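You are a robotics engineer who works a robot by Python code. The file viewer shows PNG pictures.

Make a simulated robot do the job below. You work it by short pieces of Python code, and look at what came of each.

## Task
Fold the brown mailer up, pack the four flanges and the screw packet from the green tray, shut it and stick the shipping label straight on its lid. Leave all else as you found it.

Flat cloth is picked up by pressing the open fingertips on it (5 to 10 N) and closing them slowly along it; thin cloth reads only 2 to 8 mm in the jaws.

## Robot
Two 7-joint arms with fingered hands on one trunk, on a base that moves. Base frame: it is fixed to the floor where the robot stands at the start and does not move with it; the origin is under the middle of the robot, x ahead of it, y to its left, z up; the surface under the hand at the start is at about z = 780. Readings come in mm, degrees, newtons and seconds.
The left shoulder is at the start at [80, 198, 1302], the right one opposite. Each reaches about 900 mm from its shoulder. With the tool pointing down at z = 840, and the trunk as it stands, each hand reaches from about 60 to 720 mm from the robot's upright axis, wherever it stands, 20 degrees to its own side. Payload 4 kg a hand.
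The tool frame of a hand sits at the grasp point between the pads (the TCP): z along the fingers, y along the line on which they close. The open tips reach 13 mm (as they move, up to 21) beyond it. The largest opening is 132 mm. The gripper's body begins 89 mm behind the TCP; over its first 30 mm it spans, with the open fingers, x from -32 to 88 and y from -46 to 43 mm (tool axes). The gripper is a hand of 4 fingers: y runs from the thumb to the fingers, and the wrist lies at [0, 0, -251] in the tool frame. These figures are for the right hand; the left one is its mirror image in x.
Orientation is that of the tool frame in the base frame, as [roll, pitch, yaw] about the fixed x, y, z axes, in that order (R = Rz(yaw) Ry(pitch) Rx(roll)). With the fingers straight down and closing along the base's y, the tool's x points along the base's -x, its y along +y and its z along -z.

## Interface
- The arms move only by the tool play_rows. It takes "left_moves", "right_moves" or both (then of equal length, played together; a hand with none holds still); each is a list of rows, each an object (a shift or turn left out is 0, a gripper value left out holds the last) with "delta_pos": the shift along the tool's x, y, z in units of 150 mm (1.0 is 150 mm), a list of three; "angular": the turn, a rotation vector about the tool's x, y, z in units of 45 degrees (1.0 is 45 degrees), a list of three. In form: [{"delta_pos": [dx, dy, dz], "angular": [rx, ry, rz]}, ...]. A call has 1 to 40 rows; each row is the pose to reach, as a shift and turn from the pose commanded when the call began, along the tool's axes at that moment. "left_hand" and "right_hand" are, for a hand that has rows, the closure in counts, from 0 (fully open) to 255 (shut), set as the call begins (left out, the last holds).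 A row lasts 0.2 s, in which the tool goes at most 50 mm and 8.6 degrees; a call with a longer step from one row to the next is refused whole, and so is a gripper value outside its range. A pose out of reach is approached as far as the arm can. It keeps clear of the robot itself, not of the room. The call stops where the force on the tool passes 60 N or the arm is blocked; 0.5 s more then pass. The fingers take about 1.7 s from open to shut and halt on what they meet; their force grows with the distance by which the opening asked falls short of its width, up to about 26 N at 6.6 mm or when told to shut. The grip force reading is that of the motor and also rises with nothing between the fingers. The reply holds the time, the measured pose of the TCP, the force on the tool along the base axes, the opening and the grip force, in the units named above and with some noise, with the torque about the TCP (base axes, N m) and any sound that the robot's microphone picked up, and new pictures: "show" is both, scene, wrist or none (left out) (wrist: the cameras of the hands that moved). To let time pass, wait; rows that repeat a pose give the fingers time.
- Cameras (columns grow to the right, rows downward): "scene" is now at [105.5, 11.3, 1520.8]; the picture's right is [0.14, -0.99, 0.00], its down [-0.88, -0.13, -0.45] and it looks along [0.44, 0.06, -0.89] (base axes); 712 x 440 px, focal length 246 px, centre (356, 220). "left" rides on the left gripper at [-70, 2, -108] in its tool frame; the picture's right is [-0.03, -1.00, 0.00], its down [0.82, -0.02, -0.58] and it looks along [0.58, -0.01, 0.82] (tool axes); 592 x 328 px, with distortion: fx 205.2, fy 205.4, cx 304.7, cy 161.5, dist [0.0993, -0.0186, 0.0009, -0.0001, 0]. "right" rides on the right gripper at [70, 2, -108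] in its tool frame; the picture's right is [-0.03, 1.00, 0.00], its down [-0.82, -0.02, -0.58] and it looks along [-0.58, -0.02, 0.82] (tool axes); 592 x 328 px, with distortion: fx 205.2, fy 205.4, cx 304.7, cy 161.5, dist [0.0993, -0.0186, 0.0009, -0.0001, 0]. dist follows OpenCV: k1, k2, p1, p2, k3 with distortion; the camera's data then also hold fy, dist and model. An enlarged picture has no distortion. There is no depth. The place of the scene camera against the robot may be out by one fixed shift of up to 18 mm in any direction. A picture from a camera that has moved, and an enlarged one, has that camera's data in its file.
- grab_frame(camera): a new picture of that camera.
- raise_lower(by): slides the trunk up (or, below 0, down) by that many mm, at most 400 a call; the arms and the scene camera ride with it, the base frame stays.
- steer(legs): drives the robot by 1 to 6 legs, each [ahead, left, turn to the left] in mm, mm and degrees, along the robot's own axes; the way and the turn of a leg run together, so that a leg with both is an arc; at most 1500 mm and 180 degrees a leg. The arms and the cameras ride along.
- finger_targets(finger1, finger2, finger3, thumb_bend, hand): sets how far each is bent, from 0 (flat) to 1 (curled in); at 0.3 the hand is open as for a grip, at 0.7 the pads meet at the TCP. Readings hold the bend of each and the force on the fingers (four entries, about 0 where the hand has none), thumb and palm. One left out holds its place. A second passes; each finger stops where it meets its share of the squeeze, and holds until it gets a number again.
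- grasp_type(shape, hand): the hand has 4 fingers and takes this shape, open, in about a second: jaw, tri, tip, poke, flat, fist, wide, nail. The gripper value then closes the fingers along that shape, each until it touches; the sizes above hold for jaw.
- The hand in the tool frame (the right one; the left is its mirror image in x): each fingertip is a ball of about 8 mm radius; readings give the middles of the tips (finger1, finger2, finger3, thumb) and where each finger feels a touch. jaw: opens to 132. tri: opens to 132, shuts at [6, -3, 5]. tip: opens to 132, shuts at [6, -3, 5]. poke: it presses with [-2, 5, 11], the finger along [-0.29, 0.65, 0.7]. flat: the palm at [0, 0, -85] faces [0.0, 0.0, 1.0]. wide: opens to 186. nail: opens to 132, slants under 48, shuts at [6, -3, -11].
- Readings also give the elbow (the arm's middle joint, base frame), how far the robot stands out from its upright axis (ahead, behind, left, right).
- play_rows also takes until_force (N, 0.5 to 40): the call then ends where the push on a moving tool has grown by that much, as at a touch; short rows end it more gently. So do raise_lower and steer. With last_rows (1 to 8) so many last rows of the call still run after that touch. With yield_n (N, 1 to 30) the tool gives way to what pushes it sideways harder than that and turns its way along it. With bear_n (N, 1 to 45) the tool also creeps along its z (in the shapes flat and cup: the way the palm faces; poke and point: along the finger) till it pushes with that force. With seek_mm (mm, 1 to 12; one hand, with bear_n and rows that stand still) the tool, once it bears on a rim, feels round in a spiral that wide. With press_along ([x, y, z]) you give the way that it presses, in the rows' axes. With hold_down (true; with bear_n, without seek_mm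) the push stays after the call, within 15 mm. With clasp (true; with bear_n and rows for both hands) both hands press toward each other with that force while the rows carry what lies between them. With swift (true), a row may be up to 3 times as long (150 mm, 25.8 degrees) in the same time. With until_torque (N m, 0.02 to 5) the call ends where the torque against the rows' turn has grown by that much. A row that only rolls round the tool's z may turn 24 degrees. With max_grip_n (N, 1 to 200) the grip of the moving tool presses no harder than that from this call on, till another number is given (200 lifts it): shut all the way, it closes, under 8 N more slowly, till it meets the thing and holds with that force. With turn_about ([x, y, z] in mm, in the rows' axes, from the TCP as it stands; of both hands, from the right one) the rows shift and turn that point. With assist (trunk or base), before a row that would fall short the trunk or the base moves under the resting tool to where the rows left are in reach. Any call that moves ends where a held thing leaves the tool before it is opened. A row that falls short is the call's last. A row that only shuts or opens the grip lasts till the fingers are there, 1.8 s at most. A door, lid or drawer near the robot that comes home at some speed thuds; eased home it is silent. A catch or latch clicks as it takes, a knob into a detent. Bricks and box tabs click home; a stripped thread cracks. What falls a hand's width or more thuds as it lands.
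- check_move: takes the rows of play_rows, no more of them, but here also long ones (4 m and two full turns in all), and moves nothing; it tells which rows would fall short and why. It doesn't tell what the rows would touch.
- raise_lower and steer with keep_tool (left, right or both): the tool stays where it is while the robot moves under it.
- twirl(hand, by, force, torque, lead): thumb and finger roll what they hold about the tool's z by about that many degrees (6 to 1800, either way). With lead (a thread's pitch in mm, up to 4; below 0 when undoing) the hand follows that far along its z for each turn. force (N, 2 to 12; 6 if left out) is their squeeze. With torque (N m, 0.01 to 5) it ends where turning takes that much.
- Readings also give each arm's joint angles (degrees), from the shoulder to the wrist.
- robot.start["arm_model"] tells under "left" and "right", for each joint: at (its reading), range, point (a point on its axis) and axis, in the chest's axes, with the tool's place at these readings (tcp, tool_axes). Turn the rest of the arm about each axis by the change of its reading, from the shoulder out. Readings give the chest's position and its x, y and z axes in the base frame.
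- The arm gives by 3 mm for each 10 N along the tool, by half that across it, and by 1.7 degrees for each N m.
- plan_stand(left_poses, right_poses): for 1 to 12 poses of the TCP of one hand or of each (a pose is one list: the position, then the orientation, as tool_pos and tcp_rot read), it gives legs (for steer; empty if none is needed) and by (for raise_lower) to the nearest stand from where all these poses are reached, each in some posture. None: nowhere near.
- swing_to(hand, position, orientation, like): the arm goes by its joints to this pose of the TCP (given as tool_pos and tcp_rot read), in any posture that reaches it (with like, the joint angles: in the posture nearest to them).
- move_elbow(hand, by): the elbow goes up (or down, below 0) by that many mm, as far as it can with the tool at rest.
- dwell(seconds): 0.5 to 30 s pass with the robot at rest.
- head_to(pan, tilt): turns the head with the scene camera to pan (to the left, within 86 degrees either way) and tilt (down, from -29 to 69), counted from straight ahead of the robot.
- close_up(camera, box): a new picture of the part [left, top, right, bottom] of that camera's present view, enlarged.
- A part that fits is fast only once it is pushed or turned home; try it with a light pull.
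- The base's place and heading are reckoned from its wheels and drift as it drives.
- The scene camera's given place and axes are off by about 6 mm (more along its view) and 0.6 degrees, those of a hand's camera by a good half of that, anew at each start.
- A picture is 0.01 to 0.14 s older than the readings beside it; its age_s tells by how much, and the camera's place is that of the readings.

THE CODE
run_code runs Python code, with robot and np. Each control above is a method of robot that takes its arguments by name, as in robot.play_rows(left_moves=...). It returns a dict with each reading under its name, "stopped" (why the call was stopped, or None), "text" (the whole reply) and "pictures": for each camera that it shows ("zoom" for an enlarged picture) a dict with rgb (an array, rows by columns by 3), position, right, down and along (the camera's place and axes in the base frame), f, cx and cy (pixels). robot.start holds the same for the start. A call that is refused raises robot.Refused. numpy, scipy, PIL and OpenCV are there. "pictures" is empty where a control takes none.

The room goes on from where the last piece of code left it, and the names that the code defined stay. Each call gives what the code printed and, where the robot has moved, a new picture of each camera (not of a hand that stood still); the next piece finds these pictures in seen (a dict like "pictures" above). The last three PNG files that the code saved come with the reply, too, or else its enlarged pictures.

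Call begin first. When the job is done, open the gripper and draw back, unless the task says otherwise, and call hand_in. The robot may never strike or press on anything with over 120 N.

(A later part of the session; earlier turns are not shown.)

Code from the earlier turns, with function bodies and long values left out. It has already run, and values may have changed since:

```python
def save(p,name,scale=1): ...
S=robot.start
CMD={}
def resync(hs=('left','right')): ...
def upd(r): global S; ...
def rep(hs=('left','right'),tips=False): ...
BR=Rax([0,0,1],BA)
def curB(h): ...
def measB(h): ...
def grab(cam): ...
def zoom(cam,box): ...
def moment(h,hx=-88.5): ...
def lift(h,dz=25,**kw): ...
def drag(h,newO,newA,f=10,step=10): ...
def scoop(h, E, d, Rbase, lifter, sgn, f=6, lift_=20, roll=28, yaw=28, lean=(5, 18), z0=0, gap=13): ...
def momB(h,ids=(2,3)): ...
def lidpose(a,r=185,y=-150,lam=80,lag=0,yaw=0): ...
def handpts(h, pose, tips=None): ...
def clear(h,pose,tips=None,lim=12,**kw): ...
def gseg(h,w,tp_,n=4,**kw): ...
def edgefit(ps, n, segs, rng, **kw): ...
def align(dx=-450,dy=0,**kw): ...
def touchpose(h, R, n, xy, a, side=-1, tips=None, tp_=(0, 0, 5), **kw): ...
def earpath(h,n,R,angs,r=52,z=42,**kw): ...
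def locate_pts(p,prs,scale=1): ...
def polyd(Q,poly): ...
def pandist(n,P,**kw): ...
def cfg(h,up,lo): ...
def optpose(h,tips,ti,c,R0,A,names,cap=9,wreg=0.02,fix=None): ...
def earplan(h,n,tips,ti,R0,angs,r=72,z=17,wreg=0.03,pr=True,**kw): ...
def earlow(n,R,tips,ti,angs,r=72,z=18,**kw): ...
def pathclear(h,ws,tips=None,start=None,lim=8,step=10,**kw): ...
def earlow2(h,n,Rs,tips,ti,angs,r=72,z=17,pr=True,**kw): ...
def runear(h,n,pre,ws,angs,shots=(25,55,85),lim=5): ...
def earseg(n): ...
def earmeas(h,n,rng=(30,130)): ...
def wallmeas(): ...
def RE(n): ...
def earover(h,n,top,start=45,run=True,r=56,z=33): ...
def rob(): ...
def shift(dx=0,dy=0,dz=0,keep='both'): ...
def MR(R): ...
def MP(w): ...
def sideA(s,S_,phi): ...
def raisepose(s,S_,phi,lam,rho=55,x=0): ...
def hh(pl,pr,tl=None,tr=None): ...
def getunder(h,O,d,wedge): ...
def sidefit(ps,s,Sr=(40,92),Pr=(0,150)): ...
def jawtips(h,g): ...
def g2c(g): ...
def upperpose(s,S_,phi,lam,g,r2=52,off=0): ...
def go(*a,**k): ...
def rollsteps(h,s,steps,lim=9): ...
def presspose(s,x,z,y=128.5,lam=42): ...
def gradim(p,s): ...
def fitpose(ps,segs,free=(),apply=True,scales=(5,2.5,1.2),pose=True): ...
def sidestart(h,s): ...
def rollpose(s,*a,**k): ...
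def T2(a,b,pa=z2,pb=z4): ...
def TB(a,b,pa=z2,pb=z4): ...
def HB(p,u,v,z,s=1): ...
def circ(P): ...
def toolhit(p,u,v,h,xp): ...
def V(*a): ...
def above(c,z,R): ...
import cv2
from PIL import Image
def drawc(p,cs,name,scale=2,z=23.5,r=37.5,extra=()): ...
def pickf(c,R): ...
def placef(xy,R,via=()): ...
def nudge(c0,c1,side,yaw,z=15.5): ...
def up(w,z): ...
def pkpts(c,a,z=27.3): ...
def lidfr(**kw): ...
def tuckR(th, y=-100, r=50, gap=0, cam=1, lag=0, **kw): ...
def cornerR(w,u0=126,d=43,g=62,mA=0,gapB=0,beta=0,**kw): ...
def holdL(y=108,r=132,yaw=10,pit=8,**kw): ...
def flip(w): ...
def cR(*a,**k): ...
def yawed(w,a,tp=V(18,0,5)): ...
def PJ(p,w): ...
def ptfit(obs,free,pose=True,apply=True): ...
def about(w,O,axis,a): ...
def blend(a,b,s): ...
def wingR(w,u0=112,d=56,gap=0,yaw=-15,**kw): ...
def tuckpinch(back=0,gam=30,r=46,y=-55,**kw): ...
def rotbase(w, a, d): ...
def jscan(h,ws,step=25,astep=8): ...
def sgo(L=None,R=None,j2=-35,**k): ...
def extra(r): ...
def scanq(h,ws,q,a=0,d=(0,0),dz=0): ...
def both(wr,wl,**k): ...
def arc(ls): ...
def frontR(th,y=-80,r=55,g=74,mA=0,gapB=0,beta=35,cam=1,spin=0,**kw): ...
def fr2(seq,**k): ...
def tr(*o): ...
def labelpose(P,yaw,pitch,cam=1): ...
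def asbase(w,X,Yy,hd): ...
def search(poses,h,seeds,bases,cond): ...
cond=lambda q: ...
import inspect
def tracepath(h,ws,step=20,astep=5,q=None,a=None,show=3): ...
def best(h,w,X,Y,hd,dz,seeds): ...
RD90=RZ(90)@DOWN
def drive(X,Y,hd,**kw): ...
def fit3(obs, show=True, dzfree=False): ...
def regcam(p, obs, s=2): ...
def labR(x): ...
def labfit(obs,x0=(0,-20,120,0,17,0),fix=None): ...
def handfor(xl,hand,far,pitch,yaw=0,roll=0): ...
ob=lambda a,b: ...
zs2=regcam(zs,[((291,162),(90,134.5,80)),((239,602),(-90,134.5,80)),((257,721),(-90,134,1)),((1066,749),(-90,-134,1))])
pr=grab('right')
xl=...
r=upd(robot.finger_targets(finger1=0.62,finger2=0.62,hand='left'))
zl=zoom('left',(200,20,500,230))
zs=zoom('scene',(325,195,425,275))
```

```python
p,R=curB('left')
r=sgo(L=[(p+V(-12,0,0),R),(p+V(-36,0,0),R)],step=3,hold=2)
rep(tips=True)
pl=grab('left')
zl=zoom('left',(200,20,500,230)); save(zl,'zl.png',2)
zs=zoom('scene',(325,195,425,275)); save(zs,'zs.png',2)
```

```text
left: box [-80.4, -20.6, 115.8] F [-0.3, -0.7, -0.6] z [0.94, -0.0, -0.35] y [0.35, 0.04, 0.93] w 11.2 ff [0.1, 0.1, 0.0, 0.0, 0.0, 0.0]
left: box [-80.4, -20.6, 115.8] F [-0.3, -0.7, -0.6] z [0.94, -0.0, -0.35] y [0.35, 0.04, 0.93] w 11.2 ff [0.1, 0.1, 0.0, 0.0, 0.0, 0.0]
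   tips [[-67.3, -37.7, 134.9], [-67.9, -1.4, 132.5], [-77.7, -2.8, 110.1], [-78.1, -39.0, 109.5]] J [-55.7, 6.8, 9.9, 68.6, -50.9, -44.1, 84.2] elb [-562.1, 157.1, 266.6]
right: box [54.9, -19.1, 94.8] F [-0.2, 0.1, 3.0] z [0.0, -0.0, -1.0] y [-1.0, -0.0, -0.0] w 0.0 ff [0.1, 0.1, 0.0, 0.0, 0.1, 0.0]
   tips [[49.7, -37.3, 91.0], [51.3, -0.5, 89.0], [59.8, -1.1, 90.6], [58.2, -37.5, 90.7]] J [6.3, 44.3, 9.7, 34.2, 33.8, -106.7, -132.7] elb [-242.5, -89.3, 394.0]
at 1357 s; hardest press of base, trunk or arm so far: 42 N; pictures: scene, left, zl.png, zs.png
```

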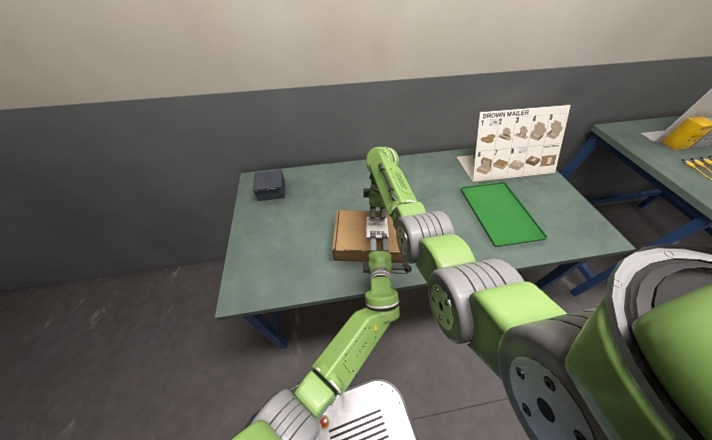

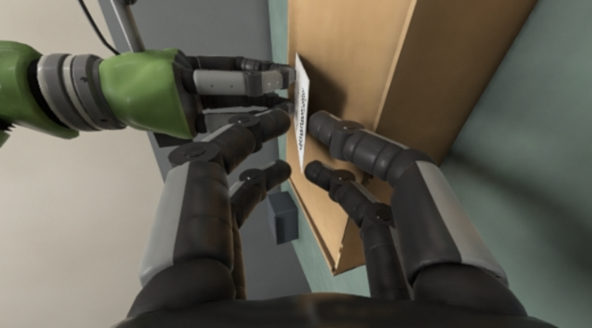

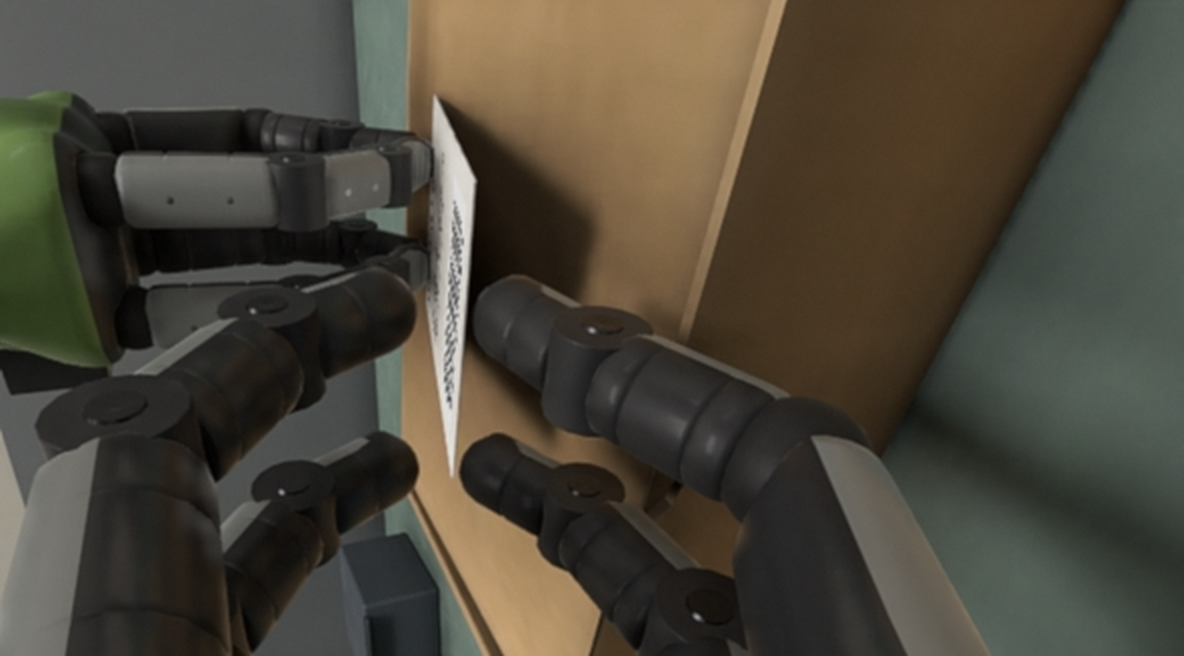

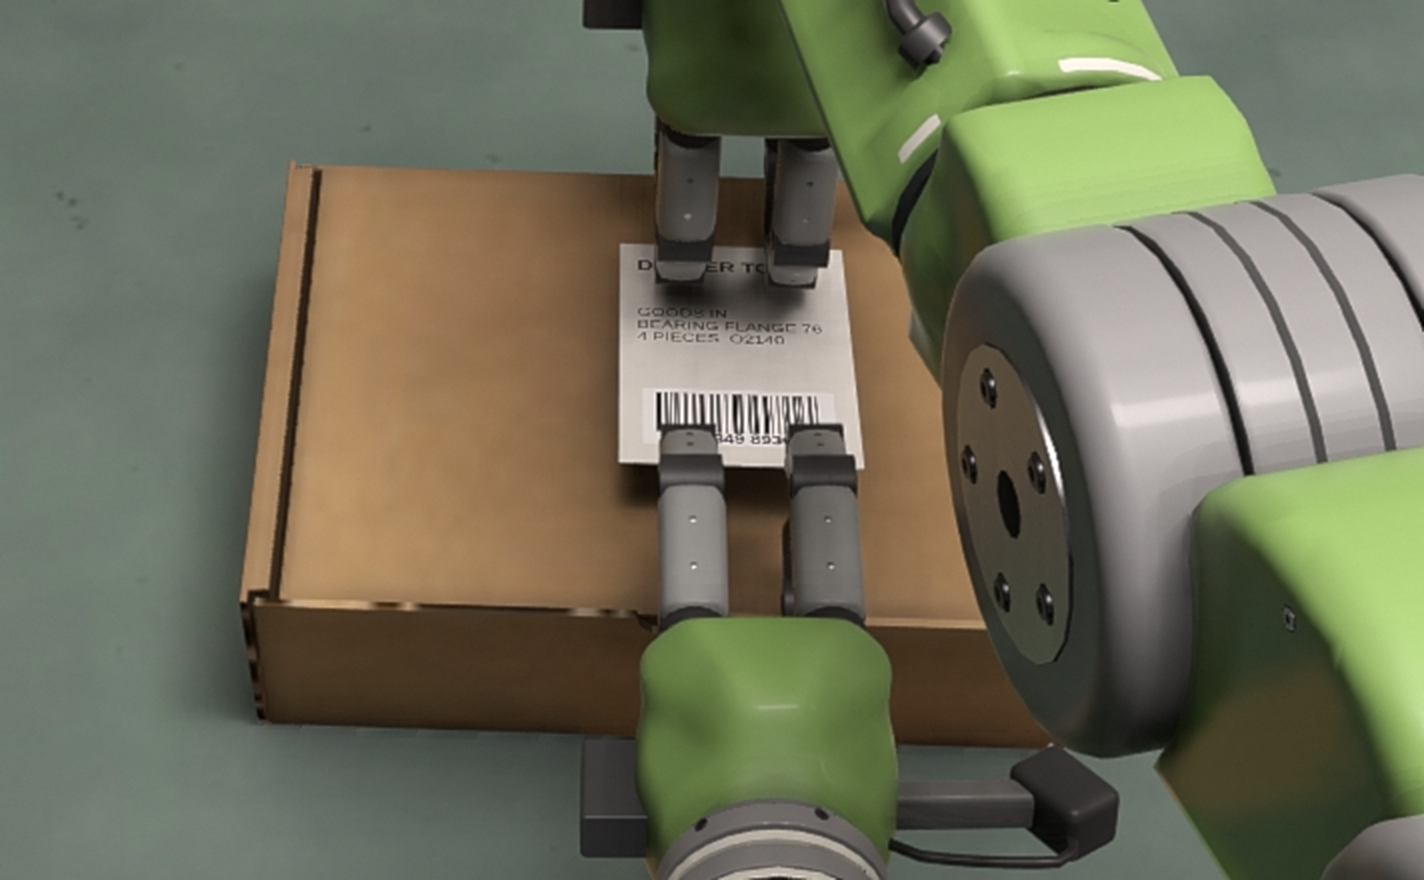

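```python
p,R=curB('left')
r=sgo(L=[(p+V(-25,0,10),R)],step=8,hold=2)
za=zoom('left',(200,20,500,230)); save(za,'za.png',2)
r=upd(robot.dwell(seconds=3)); rep(tips=True)
zl=zoom('left',(200,20,500,230)); save(zl,'zl.png',2)
zs=zoom('scene',(325,195,425,275)); save(zs,'zs.png',2)
```

```text
left: box [-105.0, -21.0, 125.8] F [0.8, 1.1, -0.2] z [0.94, -0.0, -0.35] y [0.35, 0.04, 0.93] w 11.2 ff [0.0, 0.0, 0.1, 0.0, 0.1, 0.0]
left: box [-104.9, -20.8, 125.7] F [0.7, -0.2, -0.3] z [0.94, -0.0, -0.35] y [0.35, 0.04, 0.93] w 11.2 ff [0.0, 0.0, 0.1, 0.1, 0.1, 0.0]
   tips [[-91.8, -37.9, 144.8], [-92.5, -1.5, 142.4], [-102.3, -3.0, 120.0], [-102.7, -39.2, 119.4]] J [-57.9, 1.7, 12.2, 74.1, -48.0, -48.0, 83.1] elb [-580.8, 166.4, 259.8]
right: box [54.8, -19.2, 94.8] F [1.5, -0.6, 2.4] z [0.0, -0.0, -1.0] y [-1.0, -0.0, -0.0] w 0.0 ff [0.0, 0.1, 0.0, 0.0, 0.0, 0.0]
   tips [[49.6, -37.4, 91.0], [51.2, -0.6, 89.0], [59.7, -1.2, 90.6], [58.1, -37.6, 90.7]] J [6.3, 44.4, 9.7, 34.1, 33.8, -106.7, -132.7] elb [-242.5, -89.3, 394.0]
at 1361 s; hardest press of base, trunk or arm so far: 42 N; pictures: scene, left, za.png, zl.png, zs.png
```

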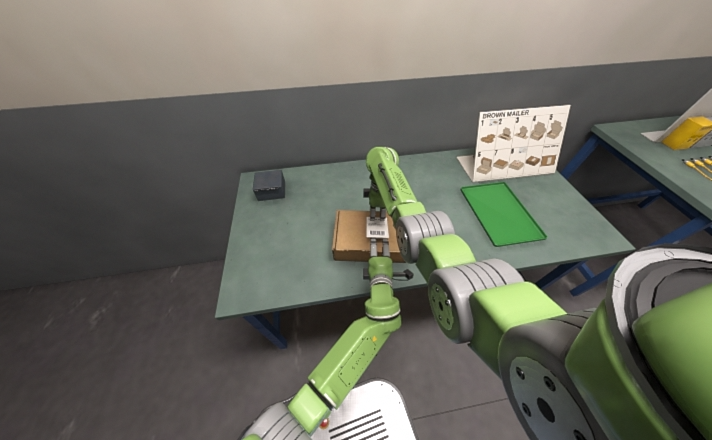

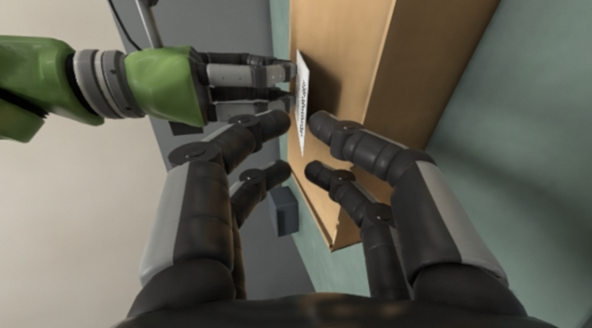

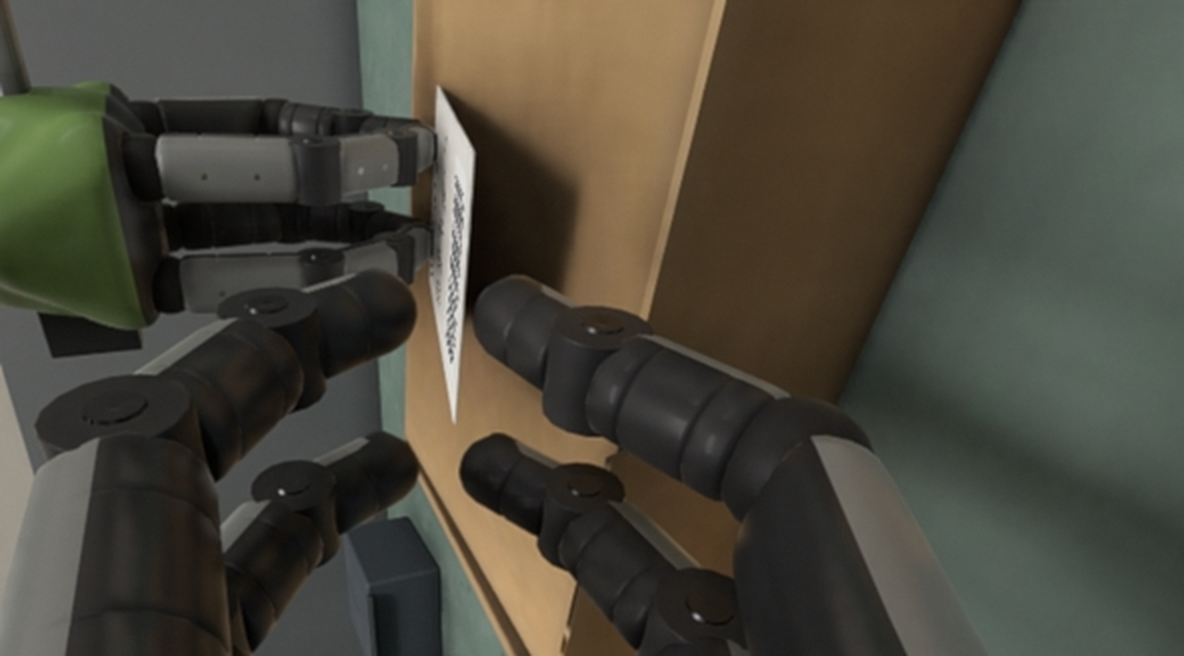

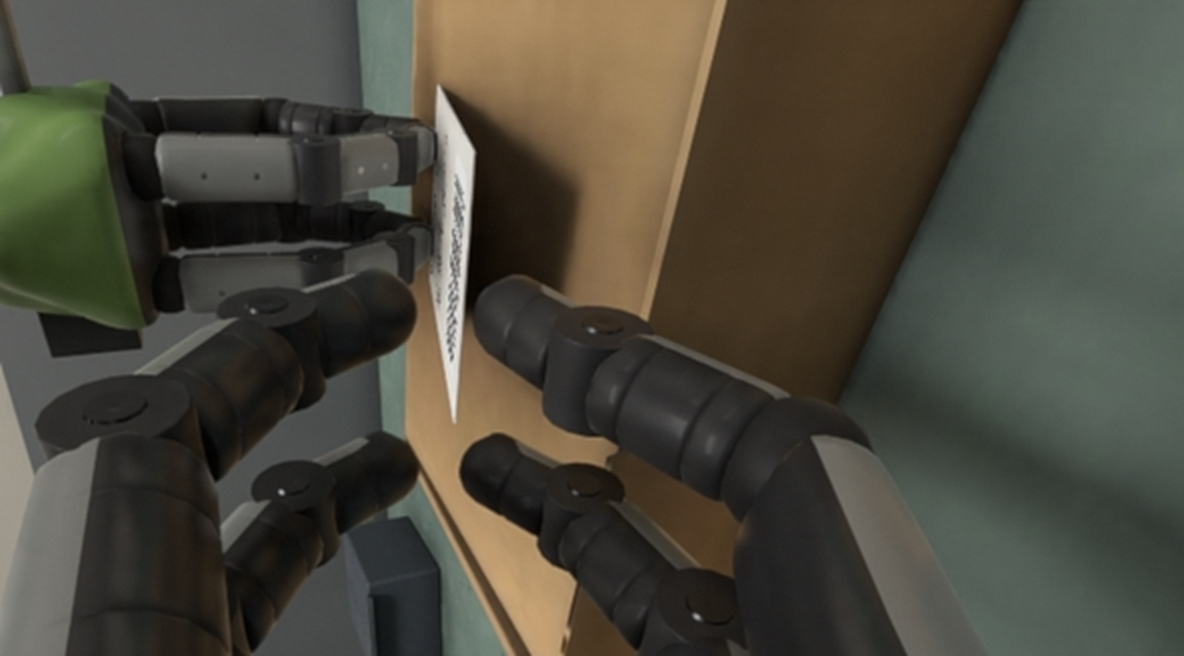

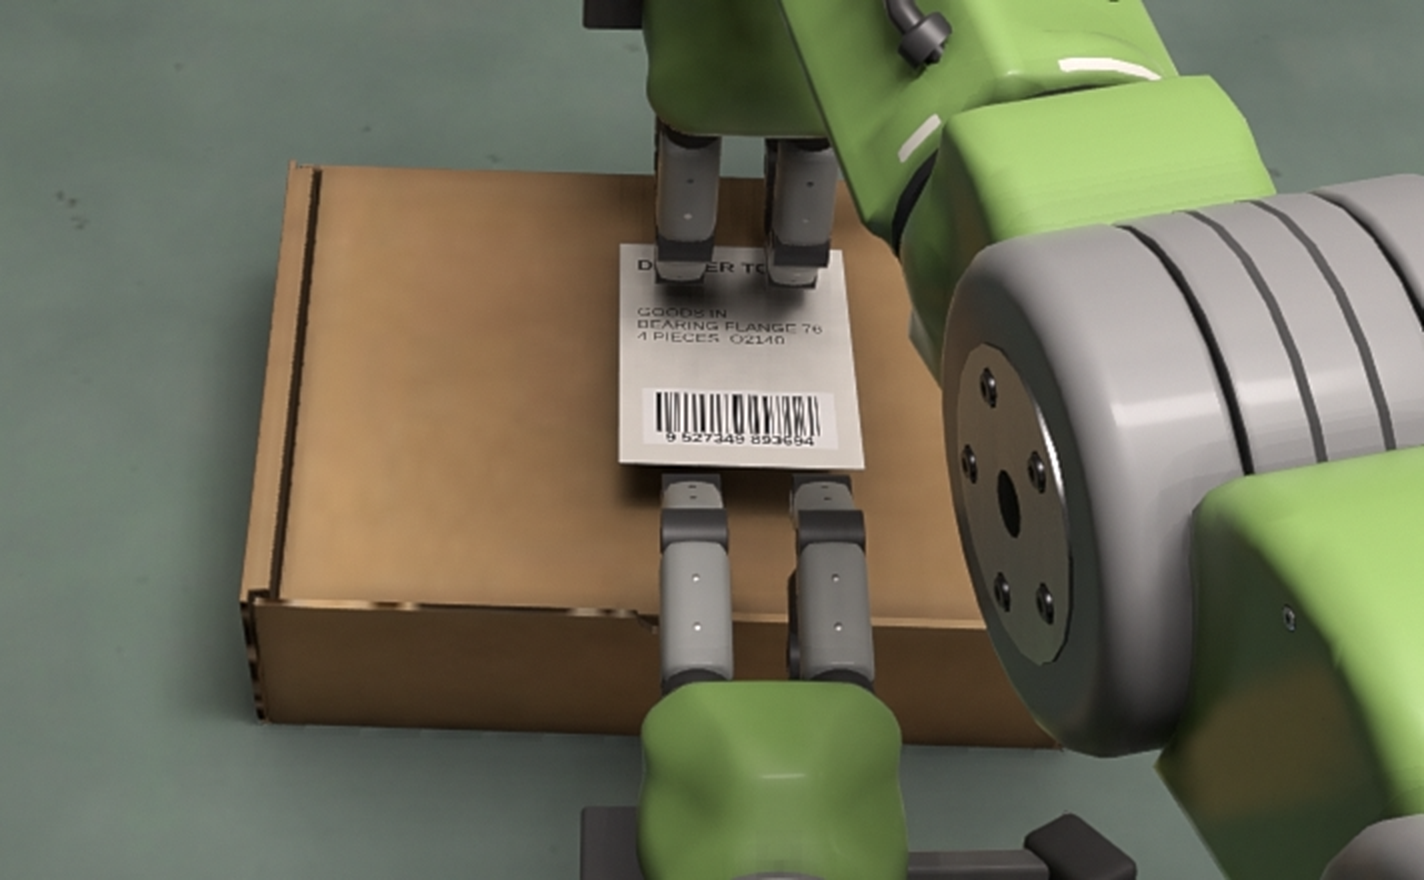

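```python
resync('right') if 'h' in str(inspect.signature(resync)) else resync()
p,R=measB('right')
r=sgo(R=[(p+V(0,0,4),RD90),(p+V(0,0,18),RD90)],step=2,hold=3)
zl=zoom('left',(200,20,500,230)); save(zl,'zl.png',2)
zs=zoom('scene',(325,195,425,275)); save(zs,'zs.png',2)
```

```text
Traceback (most recent call last):
  File "code225", line 1, in <module>
    resync('right') if 'h' in str(inspect.signature(resync)) else resync()
    ~~~~~~^^^^^^^^^
  File "code4", line 8, in resync
    for h in hs: CMD[h]=meas(h)
                        ~~~~^^^
  File "code4", line 6, in meas
    return np.array(s[h+'_tool_pos'],float),Rot.from_euler('xyz',s[h+'_tcp_rot'],degrees=True).as_matrix()
                    ~^^^^^^^^^^^^^^^
KeyError: 'r_tool_pos'
at 1361 s; hardest press of base, trunk or arm so far: 42 N; pictures: none, as the robot has not moved
```

```python
print(list(CMD))
resync(['right'])
p,R=measB('right')
r=sgo(R=[(p+V(0,0,4),RD90),(p+V(0,0,18),RD90)],step=2,hold=3)
zl=zoom('left',(200,20,500,230)); save(zl,'zl.png',2)
zs=zoom('scene',(325,195,425,275)); save(zs,'zs.png',2)
```

```text
['left', 'right']
right: box [53.5, -19.2, 111.5] F [-0.4, -0.1, 0.4] z [0.0, 0.0, -1.0] y [-1.0, -0.0, -0.0] w 0.0 ff [0.0, 0.0, 0.1, 0.0, 0.1, 0.0]
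at 1364 s; hardest press of base, trunk or arm so far: 42 N; pictures: scene, right, zl.png, zs.png
```

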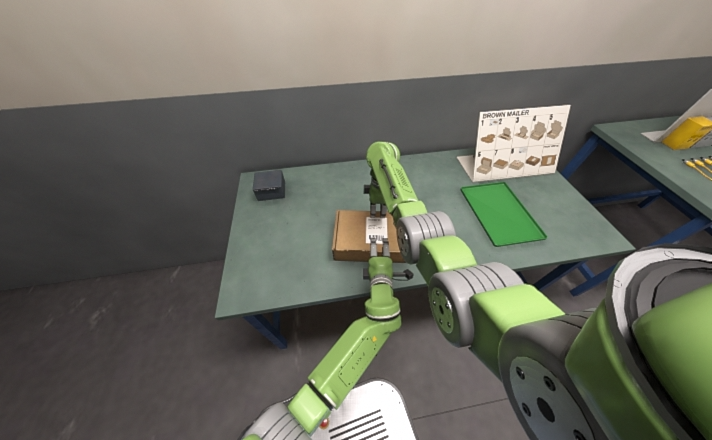

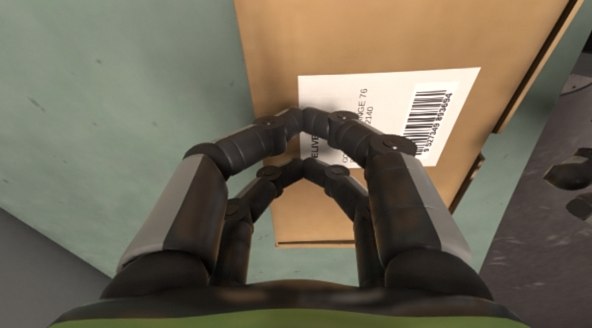

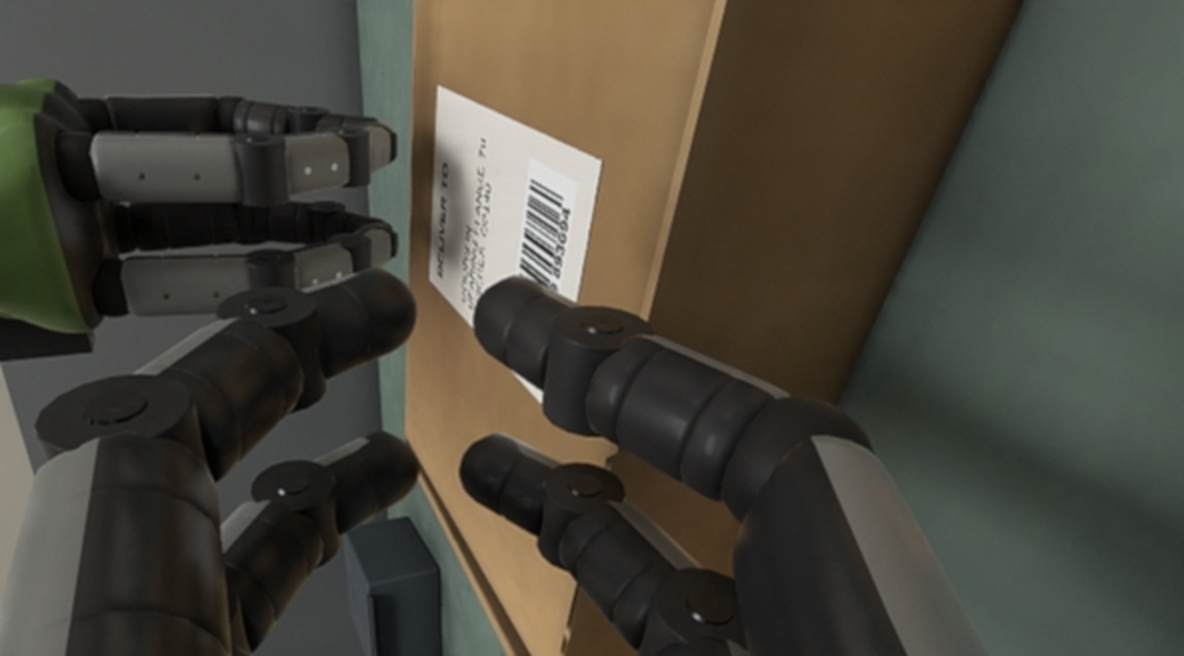

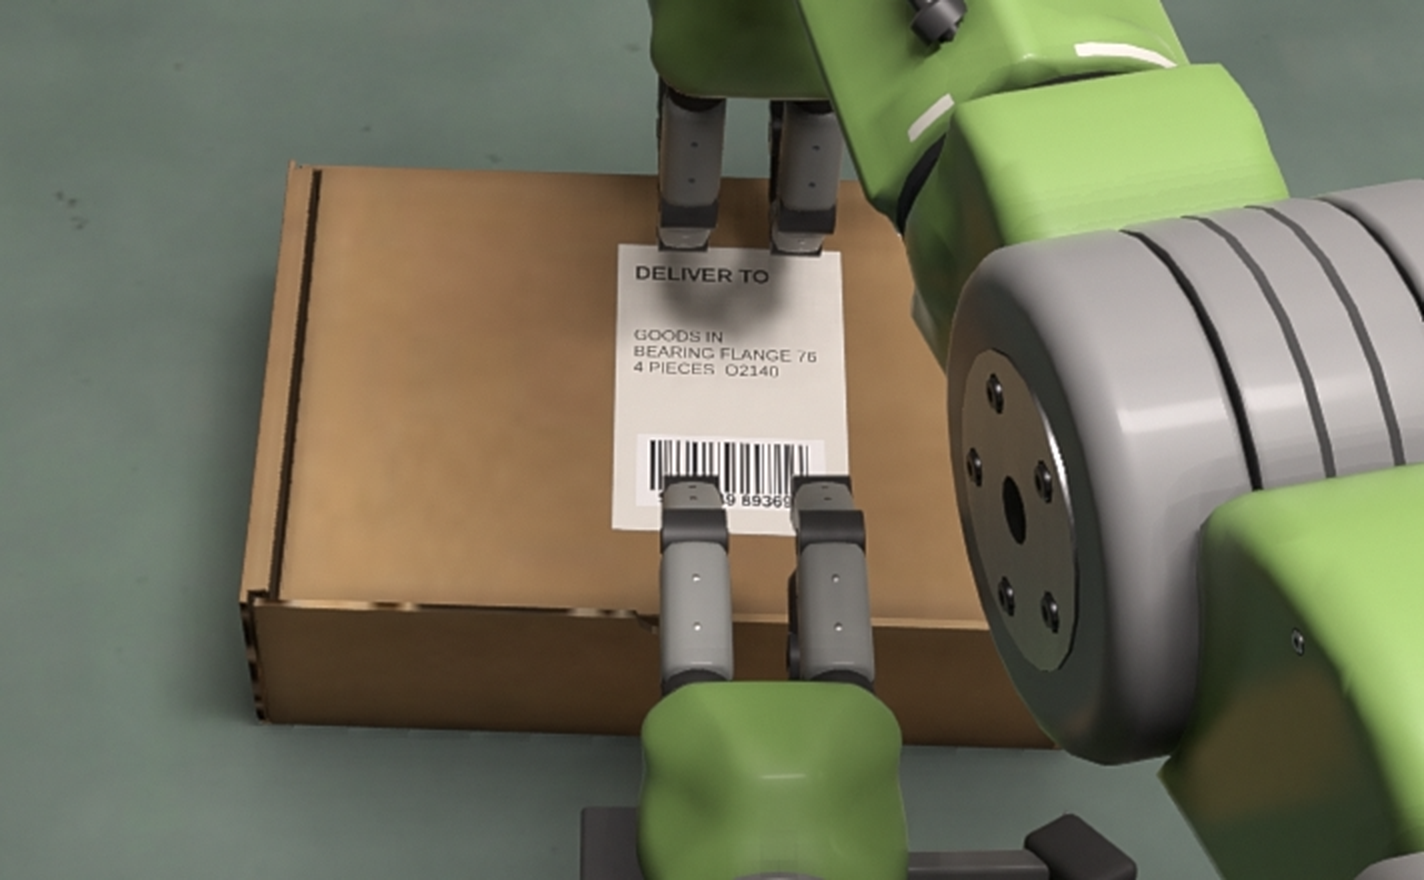

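```python
p,R=curB('left')
sgo(L=[(p+V(0,30,65),R),labelpose(V(-40,260,200),10,16)],step=25,astep=4)
print(S['left_joint angles'])
sgo(R=[(V(40,-20,150),RD90),(V(15,-185,200),RD90)],rh=0,hold=3)
zs=zoom('scene',(325,195,425,275)); save(zs,'zs.png',2)
zr=zoom('right',(190,100,450,265)); save(zr,'zr.png',2)
```

```text
left: box [-44.9, 259.5, 200.4] F [-0.5, 0.5, 0.2] z [0.95, 0.17, -0.27] y [0.27, 0.05, 0.96] w 11.2 ff [0.0, 0.0, 0.0, 0.0, 0.1, 0.1]
[-19.9, -9.0, 23.8, 83.1, -15.8, -29.6, 31.5]
right: box [13.7, -184.1, 198.3] F [0.5, -0.3, 0.1] z [0.0, 0.0, -1.0] y [-1.0, -0.0, -0.0] w 131.9 ff [0.1, 0.1, 0.1, 0.0, 0.0, 0.0]
at 1369 s; hardest press of base, trunk or arm so far: 42 N; pictures: scene, right, left, zs.png, zr.png
```

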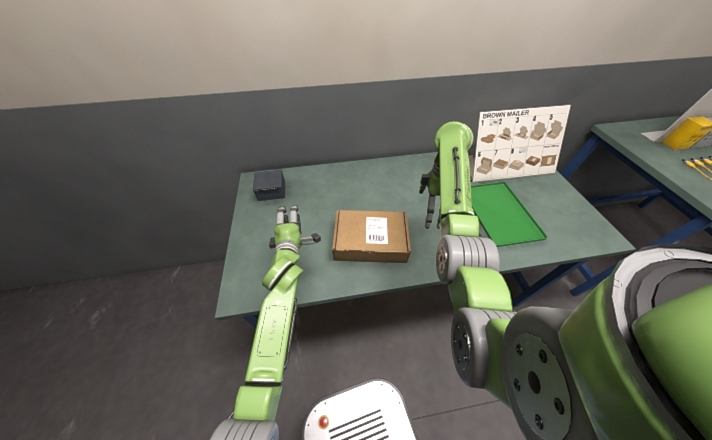

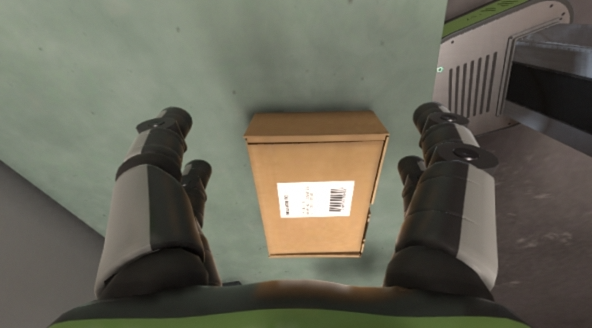

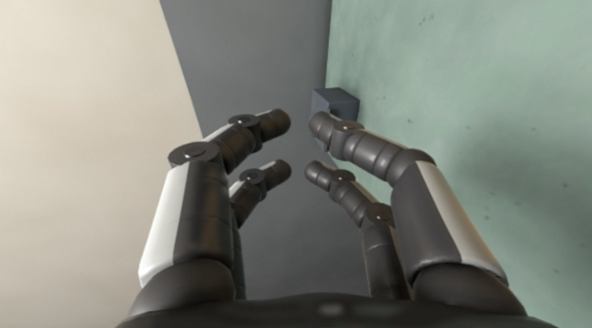

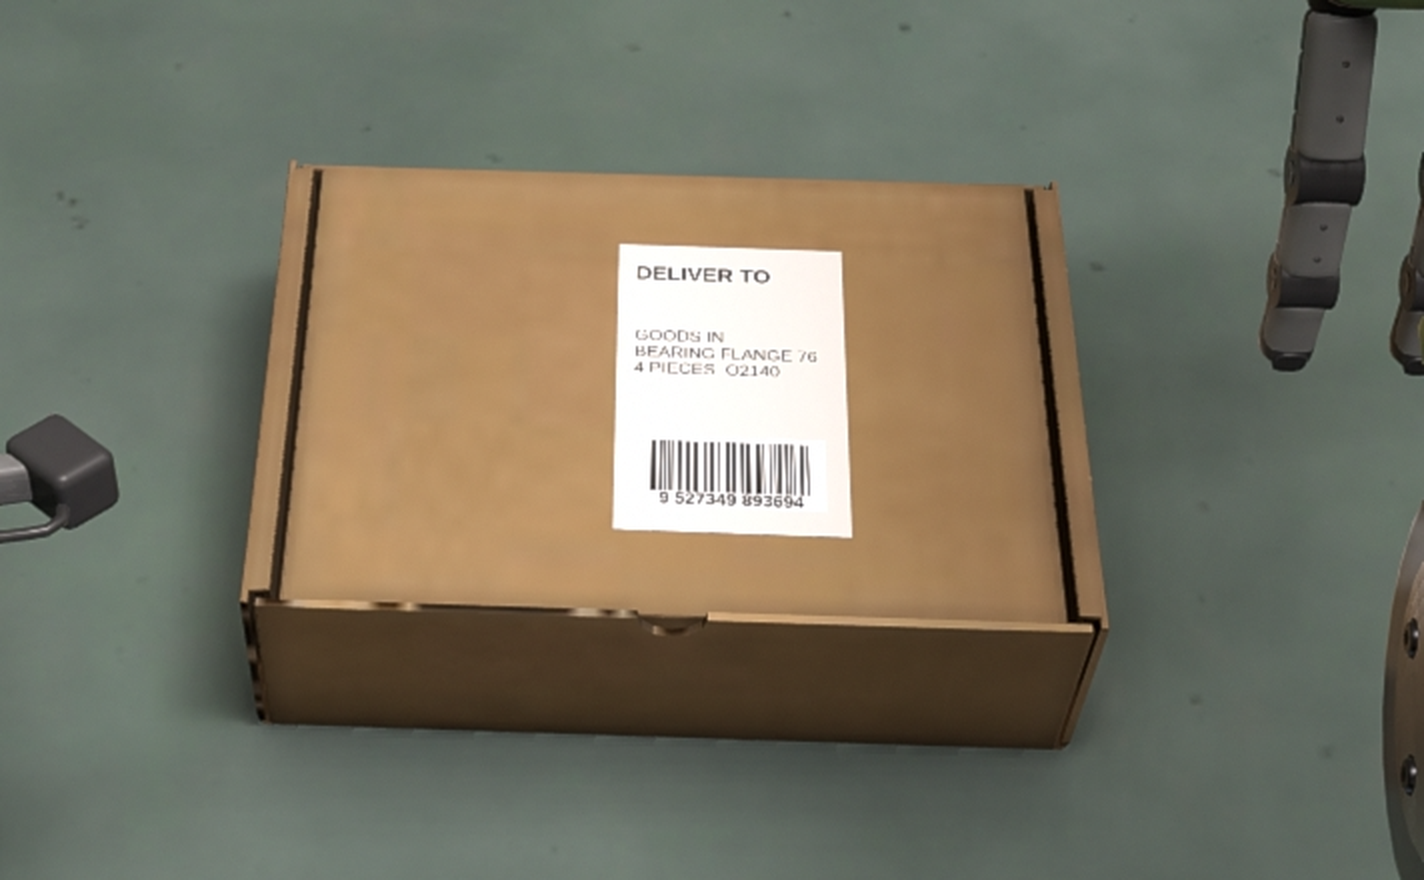

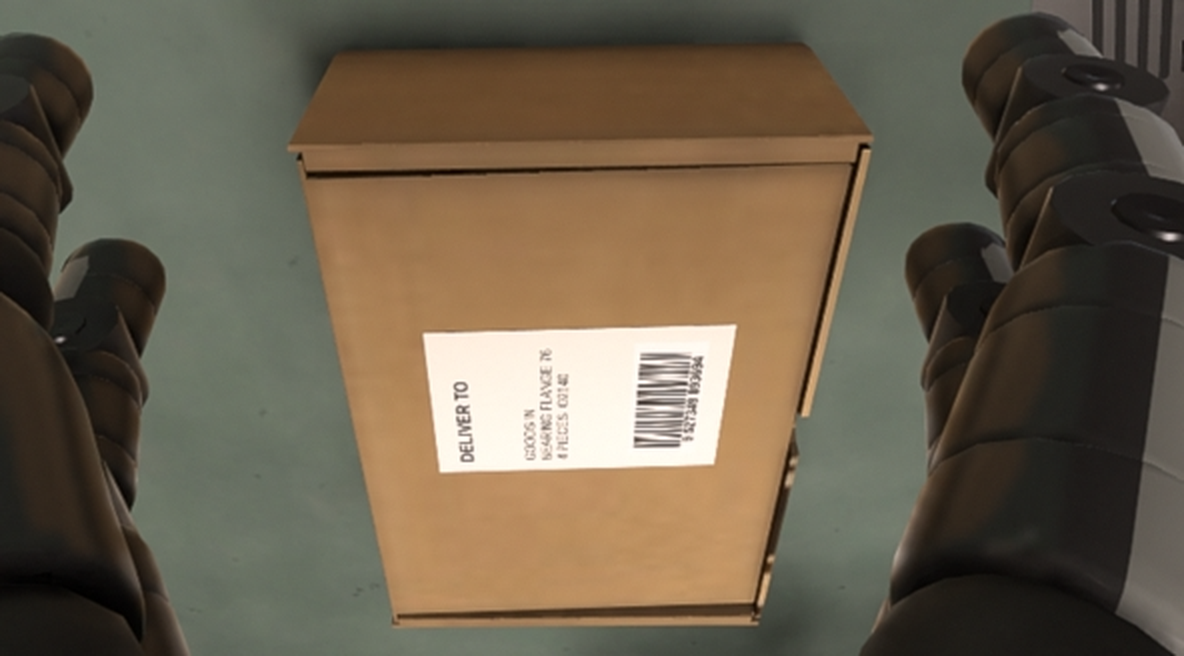

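```python
zs2=regcam(zs,[((292,161),(90,134.5,80)),((1055,184),(90,-134.5,80)),((240,602),(-90,134.5,80)),((1108,628),(-90,-134.5,80)),((258,721),(-90,134,1)),((1067,749),(-90,-134,1))])
zr2=regcam(zr,[((288,148),(90,-134.5,80)),((873,137),(-90,-134.5,80)),((336,55),(90,-134,1)),((805,44),(-90,-134,1)),((393,627),(90,134.5,80)),((758,625),(-90,134.5,80))])
xl=labfit([(zs2,2,(619,243.5),'fl'),(zs2,2,(841,251.5),'fr'),(zs2,2,(612.5,528),'nl'),(zs2,2,(852,537),'nr'),(zr2,2,(423,333),'fr'),(zr2,2,(440,472),'fl'),(zr2,2,(737,324),'nr'),(zr2,2,(714,464),'nl')],x0=(0,-20,80,0,0,0))
def press(x,y,F=8,Rw=RD90,lift=104):
    sgo(R=[(V(x,y,lift),Rw)],step=15,quiet=True)
    go(R=[(V(x,y,97),Rw)],step=4,quiet=True)
    go(R=[(V(x,y,84),Rw)],step=1,until_force=2,quiet=True)
    a=measB('right')[0].copy()
    r=go(R=[curB('right')],hold=8,bear_n=F,quiet=True)
    b=measB('right')[0]
    print((x,y),'touch',a.round(1),'pressed',b.round(1),'F',np.round(BR.T@np.array(r.get('right_mean force',S['right_ft_force'])),1),r['right_finger forces'],extra(r))
    p=curB('right')[0]
    go(R=[(V(p[0],p[1],lift),Rw)],step=4,quiet=True)
sgo(R=[(V(0,-100,170),RD90),(V(0,-20.6,125),RD90)],rh=255,hold=4)
press(0,-20.6,F=8)
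```

```text
reg [-0.5  0.6 -1.8  0.  -0.  -0.2] res [-0.6 -0.1  0.7 -0.7  0.  -0.5 -0.2  0.1  0.8  0.8 -0.8  0.4]
reg [ 0.9 -1.5  1.6 -0.2 -0.2  0.1] res [ 0.   0.4 -0.4  0.3  1.  -1.  -0.3 -0.5  0.2  0.8 -0.4 -0.2]
label c [ -0.7 -19.7  78.4] yaw/pitch/roll [-0.3 -1.4  0.1] scale [1. 1.] res [ 0.2  0.3  0.2  0.2  0.1  0.3  0.1  0.3 -0.3  0.1 -0.1  0.2 -0.4  0.3 -0.1  0.3]
   fl [56.5 18.1 79.9]
   fr [ 56.1 -58.1  79.7]
   nl [-57.5  18.7  77.1]
   nr [-57.9 -57.4  77. ]
right: box [-0.9, -22.0, 123.9] F [0.5, 0.9, 0.3] z [0.0, 0.0, -1.0] y [-1.0, -0.0, -0.0] w 41.9 ff [0.1, 0.2, 0.0, 0.0, 0.0, 0.1]
  >> touch row 7 (
(0, -20.6) touch [  0.1 -20.4  93. ] pressed [  0.  -20.4  92.8] F [-0.6 -0.4  7.4] [0.0, 0.0, 0.1, 0.0, 0.1, 0.0]
at 1380 s; hardest press of base, trunk or arm so far: 42 N; pictures: scene, right
```

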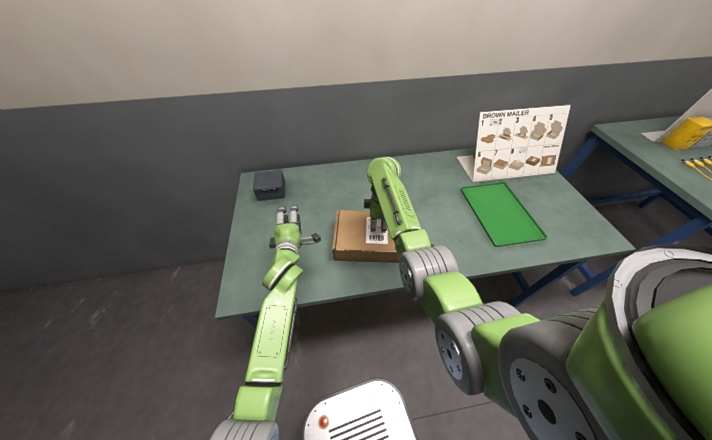

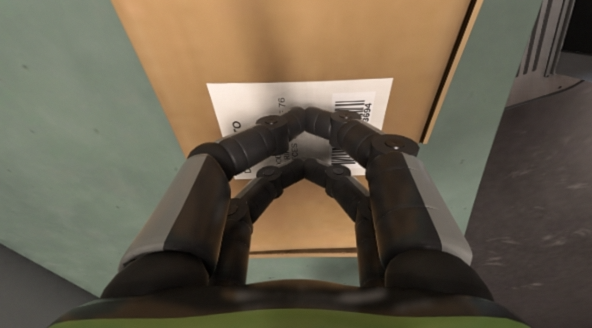

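```python
for x,y in [(22,-20),(44,-9),(44,-31),(0,-31),(0,-9),(-22,-20),(-45,-9),(-45,-31)]:
    press(x,y,F=10,lift=102)
print(S['right_joint angles'])
sgo(R=[(V(-20,-25,130),RD90)],hold=1)
```

```text
>> touch row 3 (
(22, -20) touch [ 21.1 -19.6  93.4] pressed [ 21.4 -19.5  93.2] F [-1.7 -1.1  9. ] [0.1, 0.0, 0.0, 0.0, 0.1, 0.0] 
  >> touch row 4 (
(44, -9) touch [44.9 -9.9 94.2] pressed [45.  -9.7 93.8] F [-1.7 -1.3  9.1] [0.1, 0.0, 0.0, 0.0, 0.1, 0.1] 
  (resync right 3.8 0.2 )
  >> touch row 7 (
(44, -31) touch [ 43.4 -31.3  94.2] pressed [ 43.6 -31.2  93.8] F [-1.9 -0.7  9.2] [0.0, 0.0, 0.1, 0.0, 0.1, 0.0] 
  >> touch row 4 (
(0, -31) touch [  0.5 -30.7  93.3] pressed [  0.6 -30.7  92.9] F [-1.3 -0.   9. ] [0.1, 0.0, 0.0, 0.0, 0.0, 0.1] 
  (resync right 3.5 0.1 )
  >> touch row 7 (
(0, -9) touch [ 0.3 -9.2 93.5] pressed [ 0.2 -9.1 93.1] F [-0.8 -1.2  9.3] [0.0, 0.0, 0.0, 0.0, 0.0, 0.0] 
  >> touch row 5 (
(-22, -20) touch [-22.7 -20.2  92.5] pressed [-22.7 -20.1  92.1] F [-1.2 -1.4  9.2] [0.0, 0.0, 0.0, 0.0, 0.1, 0.0] 
  >> touch row 6 (
(-45, -9) touch [-44.9 -10.7  91.3] pressed [-45.  -10.6  90.8] F [-2.  -1.3  9.4] [0.0, 0.0, 0.0, 0.0, 0.0, 0.0] 
  >> touch row 5 (
(-45, -31) touch [-45.  -30.8  92.1] pressed [-45.3 -29.6  90.4] F [-1.9 -1.4  9.3] [0.0, 0.0, 0.0, 0.1, 0.0, 0.0] 
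[5.0, 7.9, 39.8, 53.3, 44.2, -125.5, -121.1]
right: box [-22.3, -27.4, 129.3] F [-0.3, 0.4, 0.4] z [-0.0, 0.0, -1.0] y [-1.0, -0.0, -0.0] w 0.1 ff [0.0, 0.0, 0.0, 0.1, 0.0, 0.1]
at 1430 s; hardest press of base, trunk or arm so far: 42 N; pictures: scene, right
```

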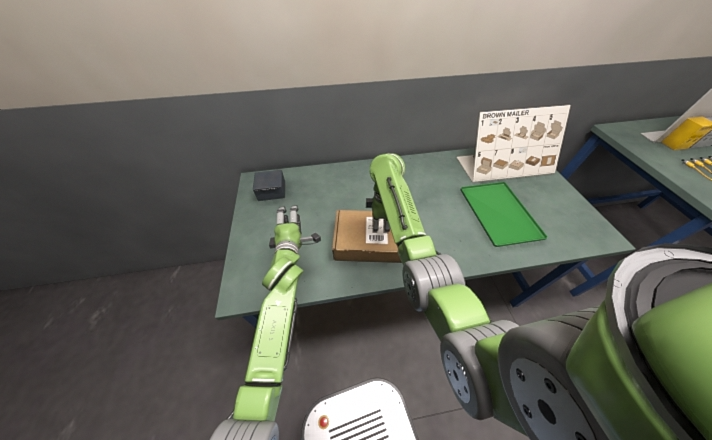

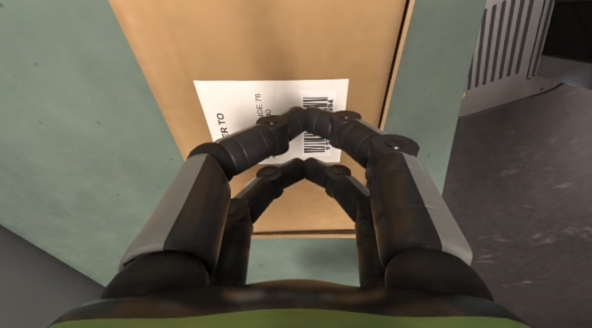

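```python
wV=(V(15,-185,200),RD90)
sgo(R=[(V(0,-100,170),RD90),wV],hold=2,quiet=True)
zsA=zoom('scene',(325,195,425,275)); save(zsA,'zsA.png',2)
sgo(R=[(V(0,-100,170),RD90),(V(0,-20,125),RD90),(V(0,-20,104),RD90)],step=15,quiet=True)
go(R=[(V(0,-20,97),RD90)],step=4,quiet=True,hold=1)
go(R=[(V(0,-20,86),RD90)],step=0.6,until_force=1.5,quiet=True)
r=go(R=[curB('right')],hold=5,bear_n=1.5); a=measB('right')[0].copy()
prA=grab('right')
p=curB('right')[0]
r=go(R=[(p+V(7,0,0),RD90)],step=1,hold=2,bear_n=1.5); print('moved',(measB('right')[0]-a).round(1),r.get('right_mean force'))
prB=grab('right')
p=curB('right')[0]
go(R=[(p+V(0,0,12),RD90)],step=3,quiet=True)
sgo(R=[(V(0,-25,130),RD90),(V(0,-100,170),RD90),wV],hold=2,quiet=True)
zsB=zoom('scene',(325,195,425,275)); save(zsB,'zsB.png',2)
Image.fromarray(np.concatenate([prA['rgb'],prB['rgb']],0)).resize((1184,1312)).save('ab.png')
def labcorners(p):
    g=p['rgb'].astype(float); m=((g[...,2]>150)&(g[...,0]>170)).astype(np.uint8)
    n,lab,st,c=cv2.connectedComponentsWithStats(m); k=1+st[1:,4].argmax()
    cn=cv2.findContours((lab==k).astype(np.uint8),cv2.RETR_EXTERNAL,cv2.CHAIN_APPROX_NONE)[0][0]
    M=cv2.moments(cn); return np.round([M['m10']/M['m00'],M['m01']/M['m00'],M['m00']],2)
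print(labcorners(zs),labcorners(zsA),labcorners(zsB))
```

```text
(resync right 3.7 0.2 )
  >> touch row 8 (
right: box [0.5, -18.9, 92.9] F [-0.9, 0.0, 2.0] z [0.0, 0.0, -1.0] y [-1.0, -0.0, -0.0] w 0.1 ff [0.0, 0.1, 0.0, 0.0, 0.0, 0.0]
right: box [6.4, -18.8, 93.3] F [-0.9, 0.4, 0.5] z [0.0, 0.0, -1.0] y [-1.0, -0.0, -0.0] w 0.1 ff [0.0, 0.0, 0.0, 0.0, 0.0, 0.1]
moved [5.9 0.1 0.4] [-0.47, -0.17, 2.49]
[  365.1   195.7 16298. ] [  364.9   195.5 16286.5] [  365.    195.5 16289.5]
at 1446 s; hardest press of base, trunk or arm so far: 42 N; pictures: scene, right, zsA.png, zsB.png, ab.png
```

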